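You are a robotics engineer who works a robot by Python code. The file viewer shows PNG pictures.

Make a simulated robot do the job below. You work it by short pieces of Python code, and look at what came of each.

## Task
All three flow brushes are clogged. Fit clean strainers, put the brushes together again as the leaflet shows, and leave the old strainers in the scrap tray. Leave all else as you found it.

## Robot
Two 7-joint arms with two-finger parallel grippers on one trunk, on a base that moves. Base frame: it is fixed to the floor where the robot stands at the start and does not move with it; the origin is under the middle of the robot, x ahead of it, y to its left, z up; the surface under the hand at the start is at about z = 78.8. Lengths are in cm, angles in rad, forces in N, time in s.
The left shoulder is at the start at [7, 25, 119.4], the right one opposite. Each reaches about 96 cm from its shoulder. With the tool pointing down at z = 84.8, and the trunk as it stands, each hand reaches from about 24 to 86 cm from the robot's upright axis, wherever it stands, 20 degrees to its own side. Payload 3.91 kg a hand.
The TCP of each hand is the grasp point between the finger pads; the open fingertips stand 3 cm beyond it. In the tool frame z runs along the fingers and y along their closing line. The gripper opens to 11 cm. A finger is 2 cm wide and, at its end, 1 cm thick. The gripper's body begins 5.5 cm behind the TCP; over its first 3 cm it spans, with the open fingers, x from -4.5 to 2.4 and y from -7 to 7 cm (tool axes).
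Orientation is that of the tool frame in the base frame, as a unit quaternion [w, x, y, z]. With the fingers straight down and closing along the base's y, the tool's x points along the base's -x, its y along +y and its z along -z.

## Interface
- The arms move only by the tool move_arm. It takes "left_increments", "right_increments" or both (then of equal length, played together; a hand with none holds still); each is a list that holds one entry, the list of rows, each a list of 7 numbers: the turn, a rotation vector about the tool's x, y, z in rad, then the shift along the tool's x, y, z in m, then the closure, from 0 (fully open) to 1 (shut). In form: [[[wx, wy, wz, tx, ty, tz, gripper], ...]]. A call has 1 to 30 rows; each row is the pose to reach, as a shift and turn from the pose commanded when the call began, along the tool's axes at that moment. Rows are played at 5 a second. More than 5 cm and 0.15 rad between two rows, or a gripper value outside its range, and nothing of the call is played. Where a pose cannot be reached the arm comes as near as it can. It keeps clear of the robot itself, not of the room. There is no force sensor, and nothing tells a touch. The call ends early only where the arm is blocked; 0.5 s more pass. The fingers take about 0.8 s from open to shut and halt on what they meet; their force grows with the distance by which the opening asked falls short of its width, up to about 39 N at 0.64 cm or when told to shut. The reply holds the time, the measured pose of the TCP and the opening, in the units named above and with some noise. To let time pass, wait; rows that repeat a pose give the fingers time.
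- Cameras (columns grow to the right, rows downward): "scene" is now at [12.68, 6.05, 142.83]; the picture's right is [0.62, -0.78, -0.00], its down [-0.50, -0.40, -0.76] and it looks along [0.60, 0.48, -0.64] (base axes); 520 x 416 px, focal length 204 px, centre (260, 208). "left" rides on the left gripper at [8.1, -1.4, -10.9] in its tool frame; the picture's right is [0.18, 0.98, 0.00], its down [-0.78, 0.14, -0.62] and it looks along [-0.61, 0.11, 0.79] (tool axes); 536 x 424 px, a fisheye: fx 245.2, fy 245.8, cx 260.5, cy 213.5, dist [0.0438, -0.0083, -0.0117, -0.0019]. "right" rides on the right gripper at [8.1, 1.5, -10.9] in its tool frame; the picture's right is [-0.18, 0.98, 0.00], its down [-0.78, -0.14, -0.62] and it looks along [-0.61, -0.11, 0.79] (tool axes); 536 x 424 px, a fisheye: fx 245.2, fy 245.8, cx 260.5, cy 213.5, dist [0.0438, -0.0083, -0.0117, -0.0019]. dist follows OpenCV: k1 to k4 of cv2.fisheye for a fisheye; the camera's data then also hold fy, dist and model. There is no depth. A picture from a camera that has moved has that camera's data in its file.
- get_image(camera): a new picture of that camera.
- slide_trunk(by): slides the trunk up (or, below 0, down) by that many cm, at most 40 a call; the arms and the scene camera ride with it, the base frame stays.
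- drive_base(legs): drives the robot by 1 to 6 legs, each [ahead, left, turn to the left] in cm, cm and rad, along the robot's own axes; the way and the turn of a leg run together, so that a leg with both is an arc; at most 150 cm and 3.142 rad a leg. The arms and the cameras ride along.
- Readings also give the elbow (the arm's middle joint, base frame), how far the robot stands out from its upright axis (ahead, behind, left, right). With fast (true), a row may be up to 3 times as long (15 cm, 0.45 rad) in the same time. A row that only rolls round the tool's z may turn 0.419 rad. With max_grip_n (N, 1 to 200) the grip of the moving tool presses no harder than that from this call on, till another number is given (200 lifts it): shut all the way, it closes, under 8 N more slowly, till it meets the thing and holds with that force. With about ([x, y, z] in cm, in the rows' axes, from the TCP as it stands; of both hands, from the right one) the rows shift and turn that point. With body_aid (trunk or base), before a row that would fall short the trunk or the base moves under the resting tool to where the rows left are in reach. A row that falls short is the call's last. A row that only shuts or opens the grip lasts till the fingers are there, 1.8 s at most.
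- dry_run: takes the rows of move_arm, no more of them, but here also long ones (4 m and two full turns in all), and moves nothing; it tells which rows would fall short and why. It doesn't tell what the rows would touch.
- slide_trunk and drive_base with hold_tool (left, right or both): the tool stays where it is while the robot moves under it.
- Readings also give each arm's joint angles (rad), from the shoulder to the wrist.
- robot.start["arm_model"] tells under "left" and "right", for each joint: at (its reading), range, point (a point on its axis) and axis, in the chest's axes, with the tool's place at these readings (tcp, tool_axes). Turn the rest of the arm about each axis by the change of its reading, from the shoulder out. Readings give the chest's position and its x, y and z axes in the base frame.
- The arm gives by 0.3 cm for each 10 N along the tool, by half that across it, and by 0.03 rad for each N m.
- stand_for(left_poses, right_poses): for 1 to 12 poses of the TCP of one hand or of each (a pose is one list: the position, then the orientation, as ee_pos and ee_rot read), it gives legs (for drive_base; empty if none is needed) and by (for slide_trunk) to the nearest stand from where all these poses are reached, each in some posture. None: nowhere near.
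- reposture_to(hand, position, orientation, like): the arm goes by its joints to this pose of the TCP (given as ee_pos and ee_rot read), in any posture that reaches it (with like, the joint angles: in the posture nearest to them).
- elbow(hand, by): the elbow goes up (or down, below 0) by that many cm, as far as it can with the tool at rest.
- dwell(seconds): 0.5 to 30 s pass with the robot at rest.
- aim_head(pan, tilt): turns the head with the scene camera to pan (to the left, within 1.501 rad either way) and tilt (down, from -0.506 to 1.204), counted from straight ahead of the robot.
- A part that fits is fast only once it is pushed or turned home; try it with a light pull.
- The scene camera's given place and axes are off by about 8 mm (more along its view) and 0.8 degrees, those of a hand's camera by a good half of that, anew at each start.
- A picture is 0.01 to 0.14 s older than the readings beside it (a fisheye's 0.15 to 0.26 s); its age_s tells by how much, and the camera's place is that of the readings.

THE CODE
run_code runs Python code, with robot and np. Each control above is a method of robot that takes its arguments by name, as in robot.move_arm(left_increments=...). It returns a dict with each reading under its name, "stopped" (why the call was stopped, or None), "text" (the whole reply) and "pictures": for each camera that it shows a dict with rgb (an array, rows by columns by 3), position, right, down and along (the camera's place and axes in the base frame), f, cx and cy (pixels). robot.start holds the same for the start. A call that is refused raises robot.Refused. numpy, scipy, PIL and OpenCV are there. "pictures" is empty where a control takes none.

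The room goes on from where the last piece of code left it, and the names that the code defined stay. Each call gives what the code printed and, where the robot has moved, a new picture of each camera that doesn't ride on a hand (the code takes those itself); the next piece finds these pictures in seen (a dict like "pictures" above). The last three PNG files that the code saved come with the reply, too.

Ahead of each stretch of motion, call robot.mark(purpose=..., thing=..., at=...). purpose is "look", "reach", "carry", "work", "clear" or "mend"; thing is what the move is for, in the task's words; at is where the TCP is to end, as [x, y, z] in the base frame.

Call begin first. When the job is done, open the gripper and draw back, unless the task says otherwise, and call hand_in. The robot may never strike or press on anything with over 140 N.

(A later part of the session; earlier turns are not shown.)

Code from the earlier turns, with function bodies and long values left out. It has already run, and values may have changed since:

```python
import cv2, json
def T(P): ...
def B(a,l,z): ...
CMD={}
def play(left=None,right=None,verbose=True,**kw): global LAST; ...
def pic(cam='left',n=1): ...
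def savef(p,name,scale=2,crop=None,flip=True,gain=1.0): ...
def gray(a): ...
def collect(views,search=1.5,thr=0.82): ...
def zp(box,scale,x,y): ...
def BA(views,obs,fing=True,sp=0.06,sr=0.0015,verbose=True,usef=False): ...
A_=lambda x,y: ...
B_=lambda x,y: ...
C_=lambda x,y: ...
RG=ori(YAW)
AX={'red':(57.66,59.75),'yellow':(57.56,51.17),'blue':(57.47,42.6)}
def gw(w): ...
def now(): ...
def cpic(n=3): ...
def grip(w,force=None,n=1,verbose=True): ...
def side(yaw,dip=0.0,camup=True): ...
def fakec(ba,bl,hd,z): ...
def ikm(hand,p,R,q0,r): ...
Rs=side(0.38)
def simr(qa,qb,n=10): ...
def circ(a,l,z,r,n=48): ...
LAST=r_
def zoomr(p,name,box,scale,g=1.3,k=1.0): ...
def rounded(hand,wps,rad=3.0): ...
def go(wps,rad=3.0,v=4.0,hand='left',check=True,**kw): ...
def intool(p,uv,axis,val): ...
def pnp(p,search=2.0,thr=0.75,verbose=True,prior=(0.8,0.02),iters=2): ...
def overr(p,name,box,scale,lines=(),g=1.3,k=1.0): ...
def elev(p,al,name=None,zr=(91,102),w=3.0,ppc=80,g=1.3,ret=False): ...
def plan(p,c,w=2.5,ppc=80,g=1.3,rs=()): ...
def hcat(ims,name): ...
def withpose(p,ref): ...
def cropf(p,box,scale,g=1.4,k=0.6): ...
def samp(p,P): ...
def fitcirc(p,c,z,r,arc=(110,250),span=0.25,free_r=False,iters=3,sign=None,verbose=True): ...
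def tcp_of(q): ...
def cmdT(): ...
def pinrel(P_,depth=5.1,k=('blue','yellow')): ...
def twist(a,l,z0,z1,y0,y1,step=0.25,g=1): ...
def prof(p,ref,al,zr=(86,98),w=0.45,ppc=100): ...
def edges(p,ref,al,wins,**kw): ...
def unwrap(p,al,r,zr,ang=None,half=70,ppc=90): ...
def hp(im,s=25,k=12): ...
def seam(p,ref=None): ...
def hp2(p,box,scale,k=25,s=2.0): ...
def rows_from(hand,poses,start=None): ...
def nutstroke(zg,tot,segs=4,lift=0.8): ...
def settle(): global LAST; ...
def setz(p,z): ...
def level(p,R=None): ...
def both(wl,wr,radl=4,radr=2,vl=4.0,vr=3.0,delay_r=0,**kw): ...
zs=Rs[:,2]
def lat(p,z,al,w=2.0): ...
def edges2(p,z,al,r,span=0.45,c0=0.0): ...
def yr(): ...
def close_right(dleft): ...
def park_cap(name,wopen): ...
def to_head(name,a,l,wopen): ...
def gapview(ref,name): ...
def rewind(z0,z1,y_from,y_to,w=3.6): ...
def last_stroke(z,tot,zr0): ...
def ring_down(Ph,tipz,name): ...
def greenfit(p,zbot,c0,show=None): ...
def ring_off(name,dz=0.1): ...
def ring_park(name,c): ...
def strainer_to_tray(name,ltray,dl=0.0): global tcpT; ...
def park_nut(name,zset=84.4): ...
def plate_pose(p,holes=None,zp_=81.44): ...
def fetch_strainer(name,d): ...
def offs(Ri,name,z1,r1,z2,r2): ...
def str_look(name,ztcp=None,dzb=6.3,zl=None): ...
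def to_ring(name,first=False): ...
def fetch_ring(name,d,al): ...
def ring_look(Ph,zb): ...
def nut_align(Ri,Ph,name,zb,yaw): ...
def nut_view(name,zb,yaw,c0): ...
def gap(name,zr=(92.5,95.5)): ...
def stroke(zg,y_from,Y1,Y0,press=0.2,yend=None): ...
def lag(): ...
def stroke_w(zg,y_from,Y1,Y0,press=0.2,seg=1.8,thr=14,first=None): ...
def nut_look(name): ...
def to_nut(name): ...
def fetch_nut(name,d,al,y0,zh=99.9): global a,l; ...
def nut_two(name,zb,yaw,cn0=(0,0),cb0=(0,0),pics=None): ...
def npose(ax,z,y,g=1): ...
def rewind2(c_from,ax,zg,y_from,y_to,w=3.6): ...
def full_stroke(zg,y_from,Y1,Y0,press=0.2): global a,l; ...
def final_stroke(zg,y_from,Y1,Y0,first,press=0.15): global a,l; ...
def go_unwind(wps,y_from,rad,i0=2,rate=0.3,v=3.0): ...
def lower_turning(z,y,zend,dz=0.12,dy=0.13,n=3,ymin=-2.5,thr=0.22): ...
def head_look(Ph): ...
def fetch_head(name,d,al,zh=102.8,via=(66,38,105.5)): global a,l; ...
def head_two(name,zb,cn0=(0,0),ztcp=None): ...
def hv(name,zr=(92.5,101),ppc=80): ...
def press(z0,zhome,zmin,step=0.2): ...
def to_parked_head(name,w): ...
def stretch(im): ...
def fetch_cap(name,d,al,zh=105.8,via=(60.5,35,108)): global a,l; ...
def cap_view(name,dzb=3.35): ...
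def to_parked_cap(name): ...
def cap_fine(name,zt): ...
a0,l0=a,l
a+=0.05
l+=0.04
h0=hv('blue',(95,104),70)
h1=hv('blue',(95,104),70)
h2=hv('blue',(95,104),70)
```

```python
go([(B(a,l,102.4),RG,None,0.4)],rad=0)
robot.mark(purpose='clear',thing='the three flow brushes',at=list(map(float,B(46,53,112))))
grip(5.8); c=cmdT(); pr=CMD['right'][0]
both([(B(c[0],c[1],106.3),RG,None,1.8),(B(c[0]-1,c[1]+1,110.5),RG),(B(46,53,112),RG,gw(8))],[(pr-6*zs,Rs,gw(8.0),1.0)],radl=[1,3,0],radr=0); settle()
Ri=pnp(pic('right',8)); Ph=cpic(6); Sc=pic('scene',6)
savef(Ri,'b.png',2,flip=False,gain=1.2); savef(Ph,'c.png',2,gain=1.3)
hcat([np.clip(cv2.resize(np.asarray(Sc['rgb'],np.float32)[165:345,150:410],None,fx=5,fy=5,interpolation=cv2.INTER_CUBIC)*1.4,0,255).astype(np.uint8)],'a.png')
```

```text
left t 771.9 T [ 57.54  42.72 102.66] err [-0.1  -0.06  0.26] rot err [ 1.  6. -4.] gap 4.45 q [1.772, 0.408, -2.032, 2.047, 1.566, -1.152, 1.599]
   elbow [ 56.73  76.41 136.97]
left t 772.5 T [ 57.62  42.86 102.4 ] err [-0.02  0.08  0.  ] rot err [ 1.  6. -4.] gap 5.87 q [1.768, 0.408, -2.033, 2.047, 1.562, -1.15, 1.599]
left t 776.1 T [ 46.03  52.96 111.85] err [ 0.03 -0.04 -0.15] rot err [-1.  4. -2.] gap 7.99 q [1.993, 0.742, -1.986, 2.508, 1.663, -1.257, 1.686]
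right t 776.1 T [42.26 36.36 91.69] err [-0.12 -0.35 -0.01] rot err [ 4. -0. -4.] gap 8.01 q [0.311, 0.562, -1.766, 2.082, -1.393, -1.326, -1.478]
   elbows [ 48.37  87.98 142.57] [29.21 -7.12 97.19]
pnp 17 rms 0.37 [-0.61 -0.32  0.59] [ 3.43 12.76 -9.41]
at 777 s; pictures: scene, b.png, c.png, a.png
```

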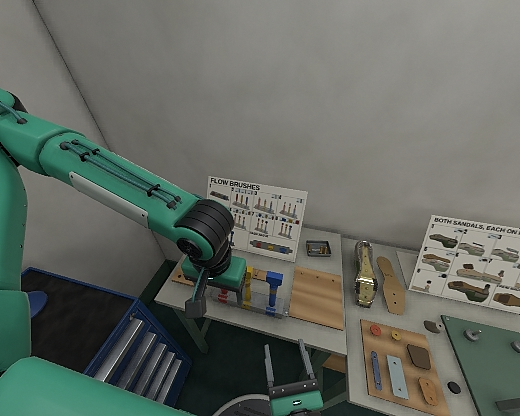

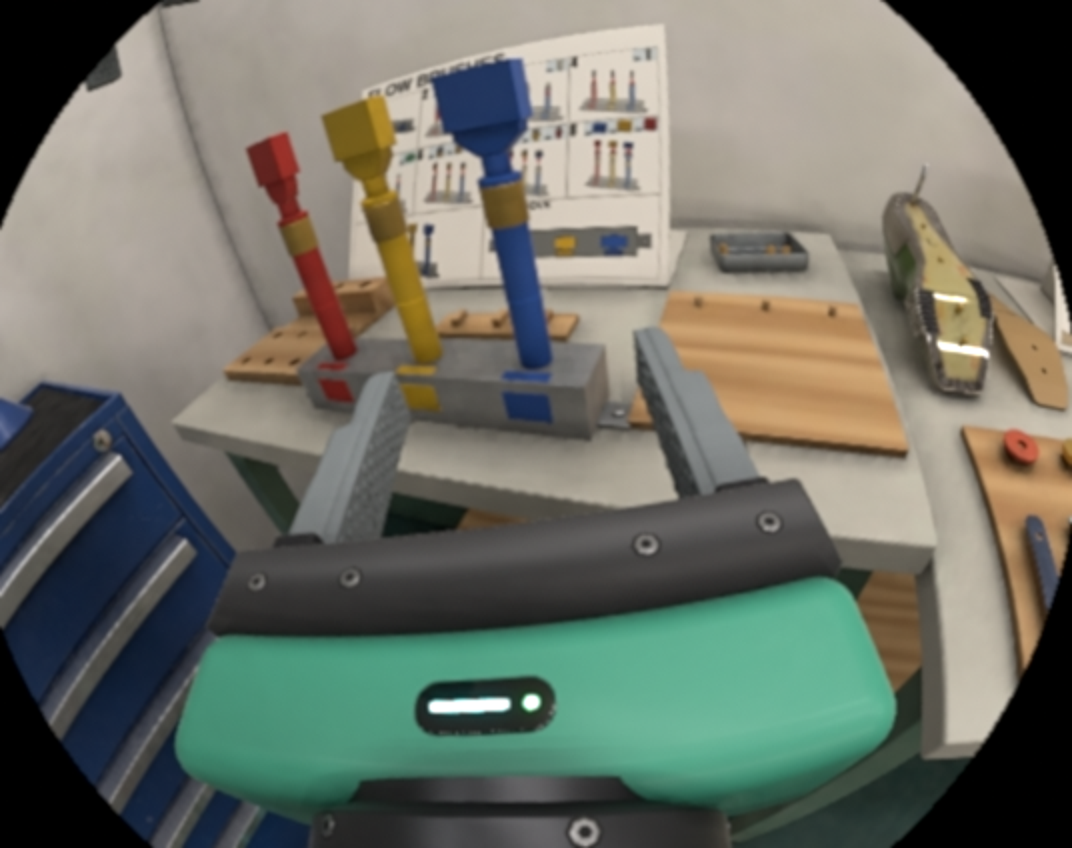

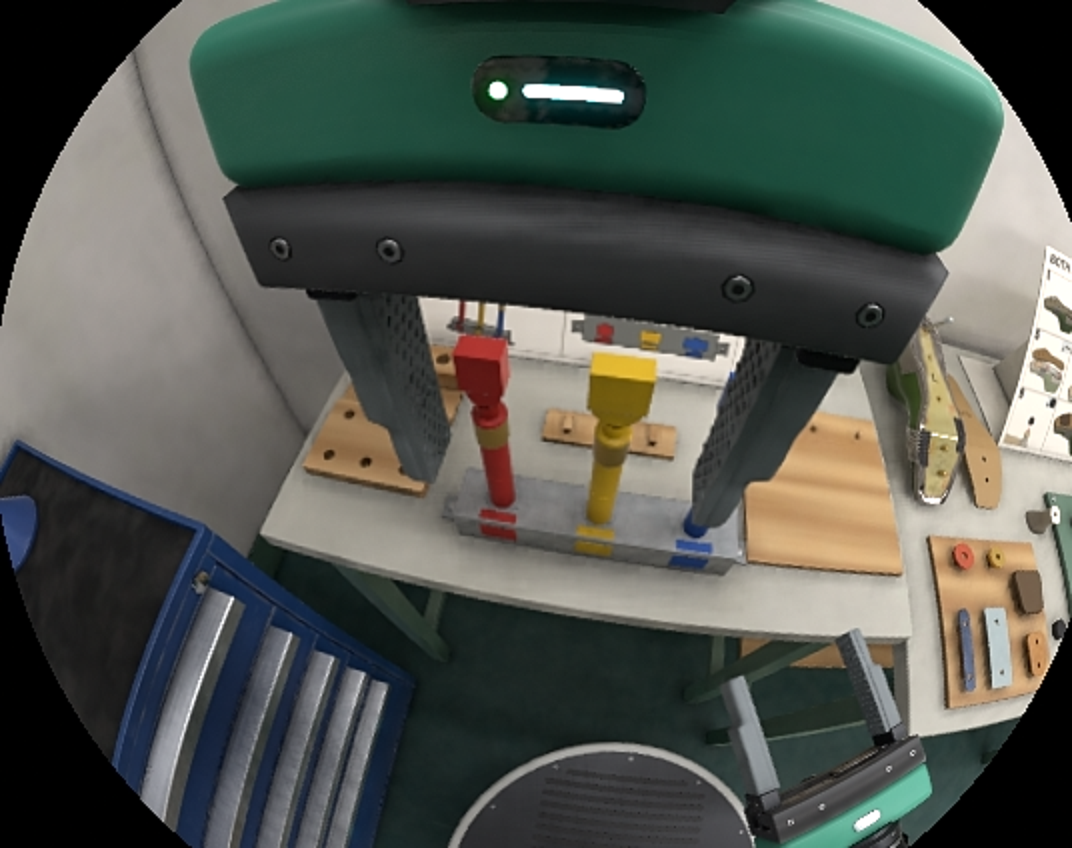

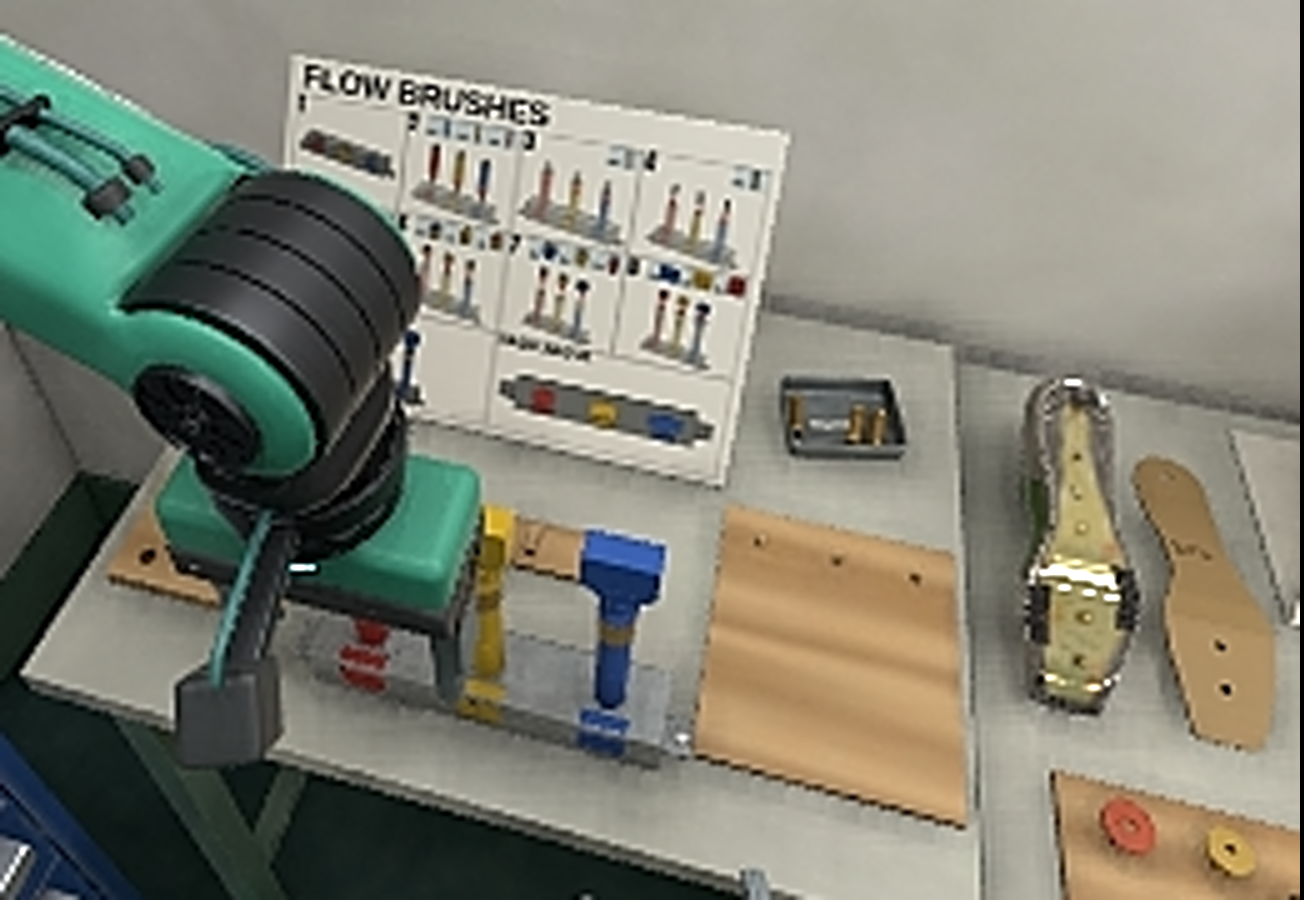

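```python
hcat([elev(Ri,AX[n],zr=(83,104),ppc=45,w=3.2,g=1.4) for n in ('red','yellow','blue')],'a.png')
```

```text
at 777 s; pictures: a.png
```

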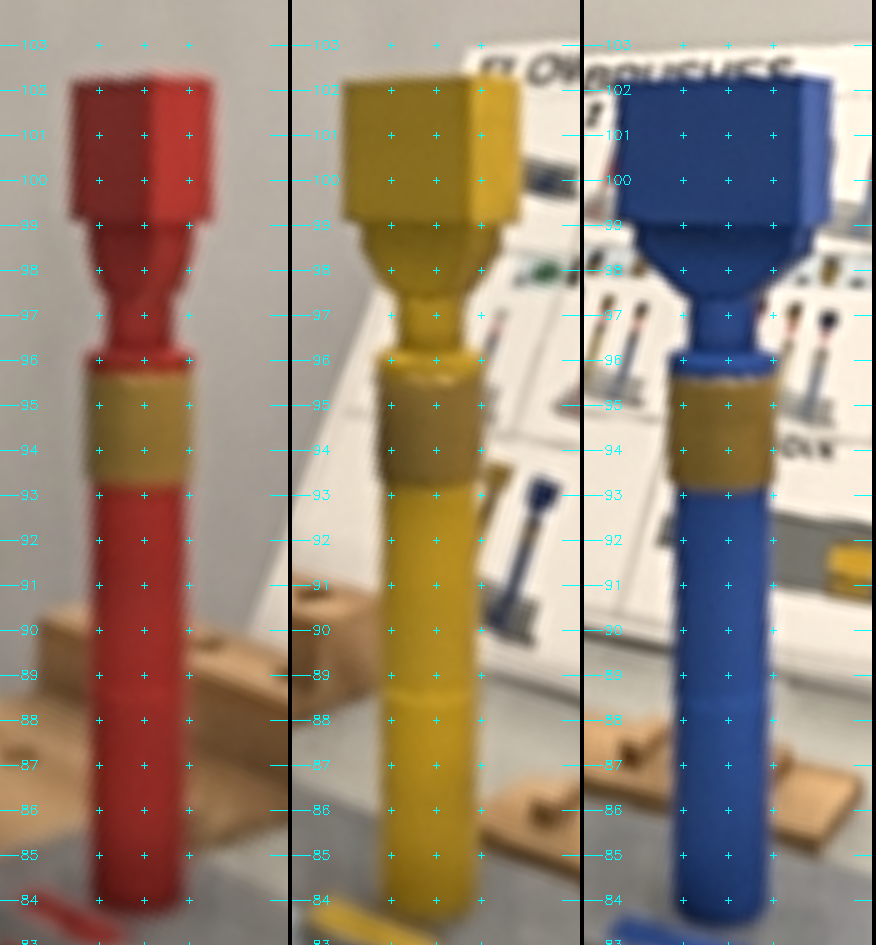

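Request:
hand_in()

```text
Handed in.
```

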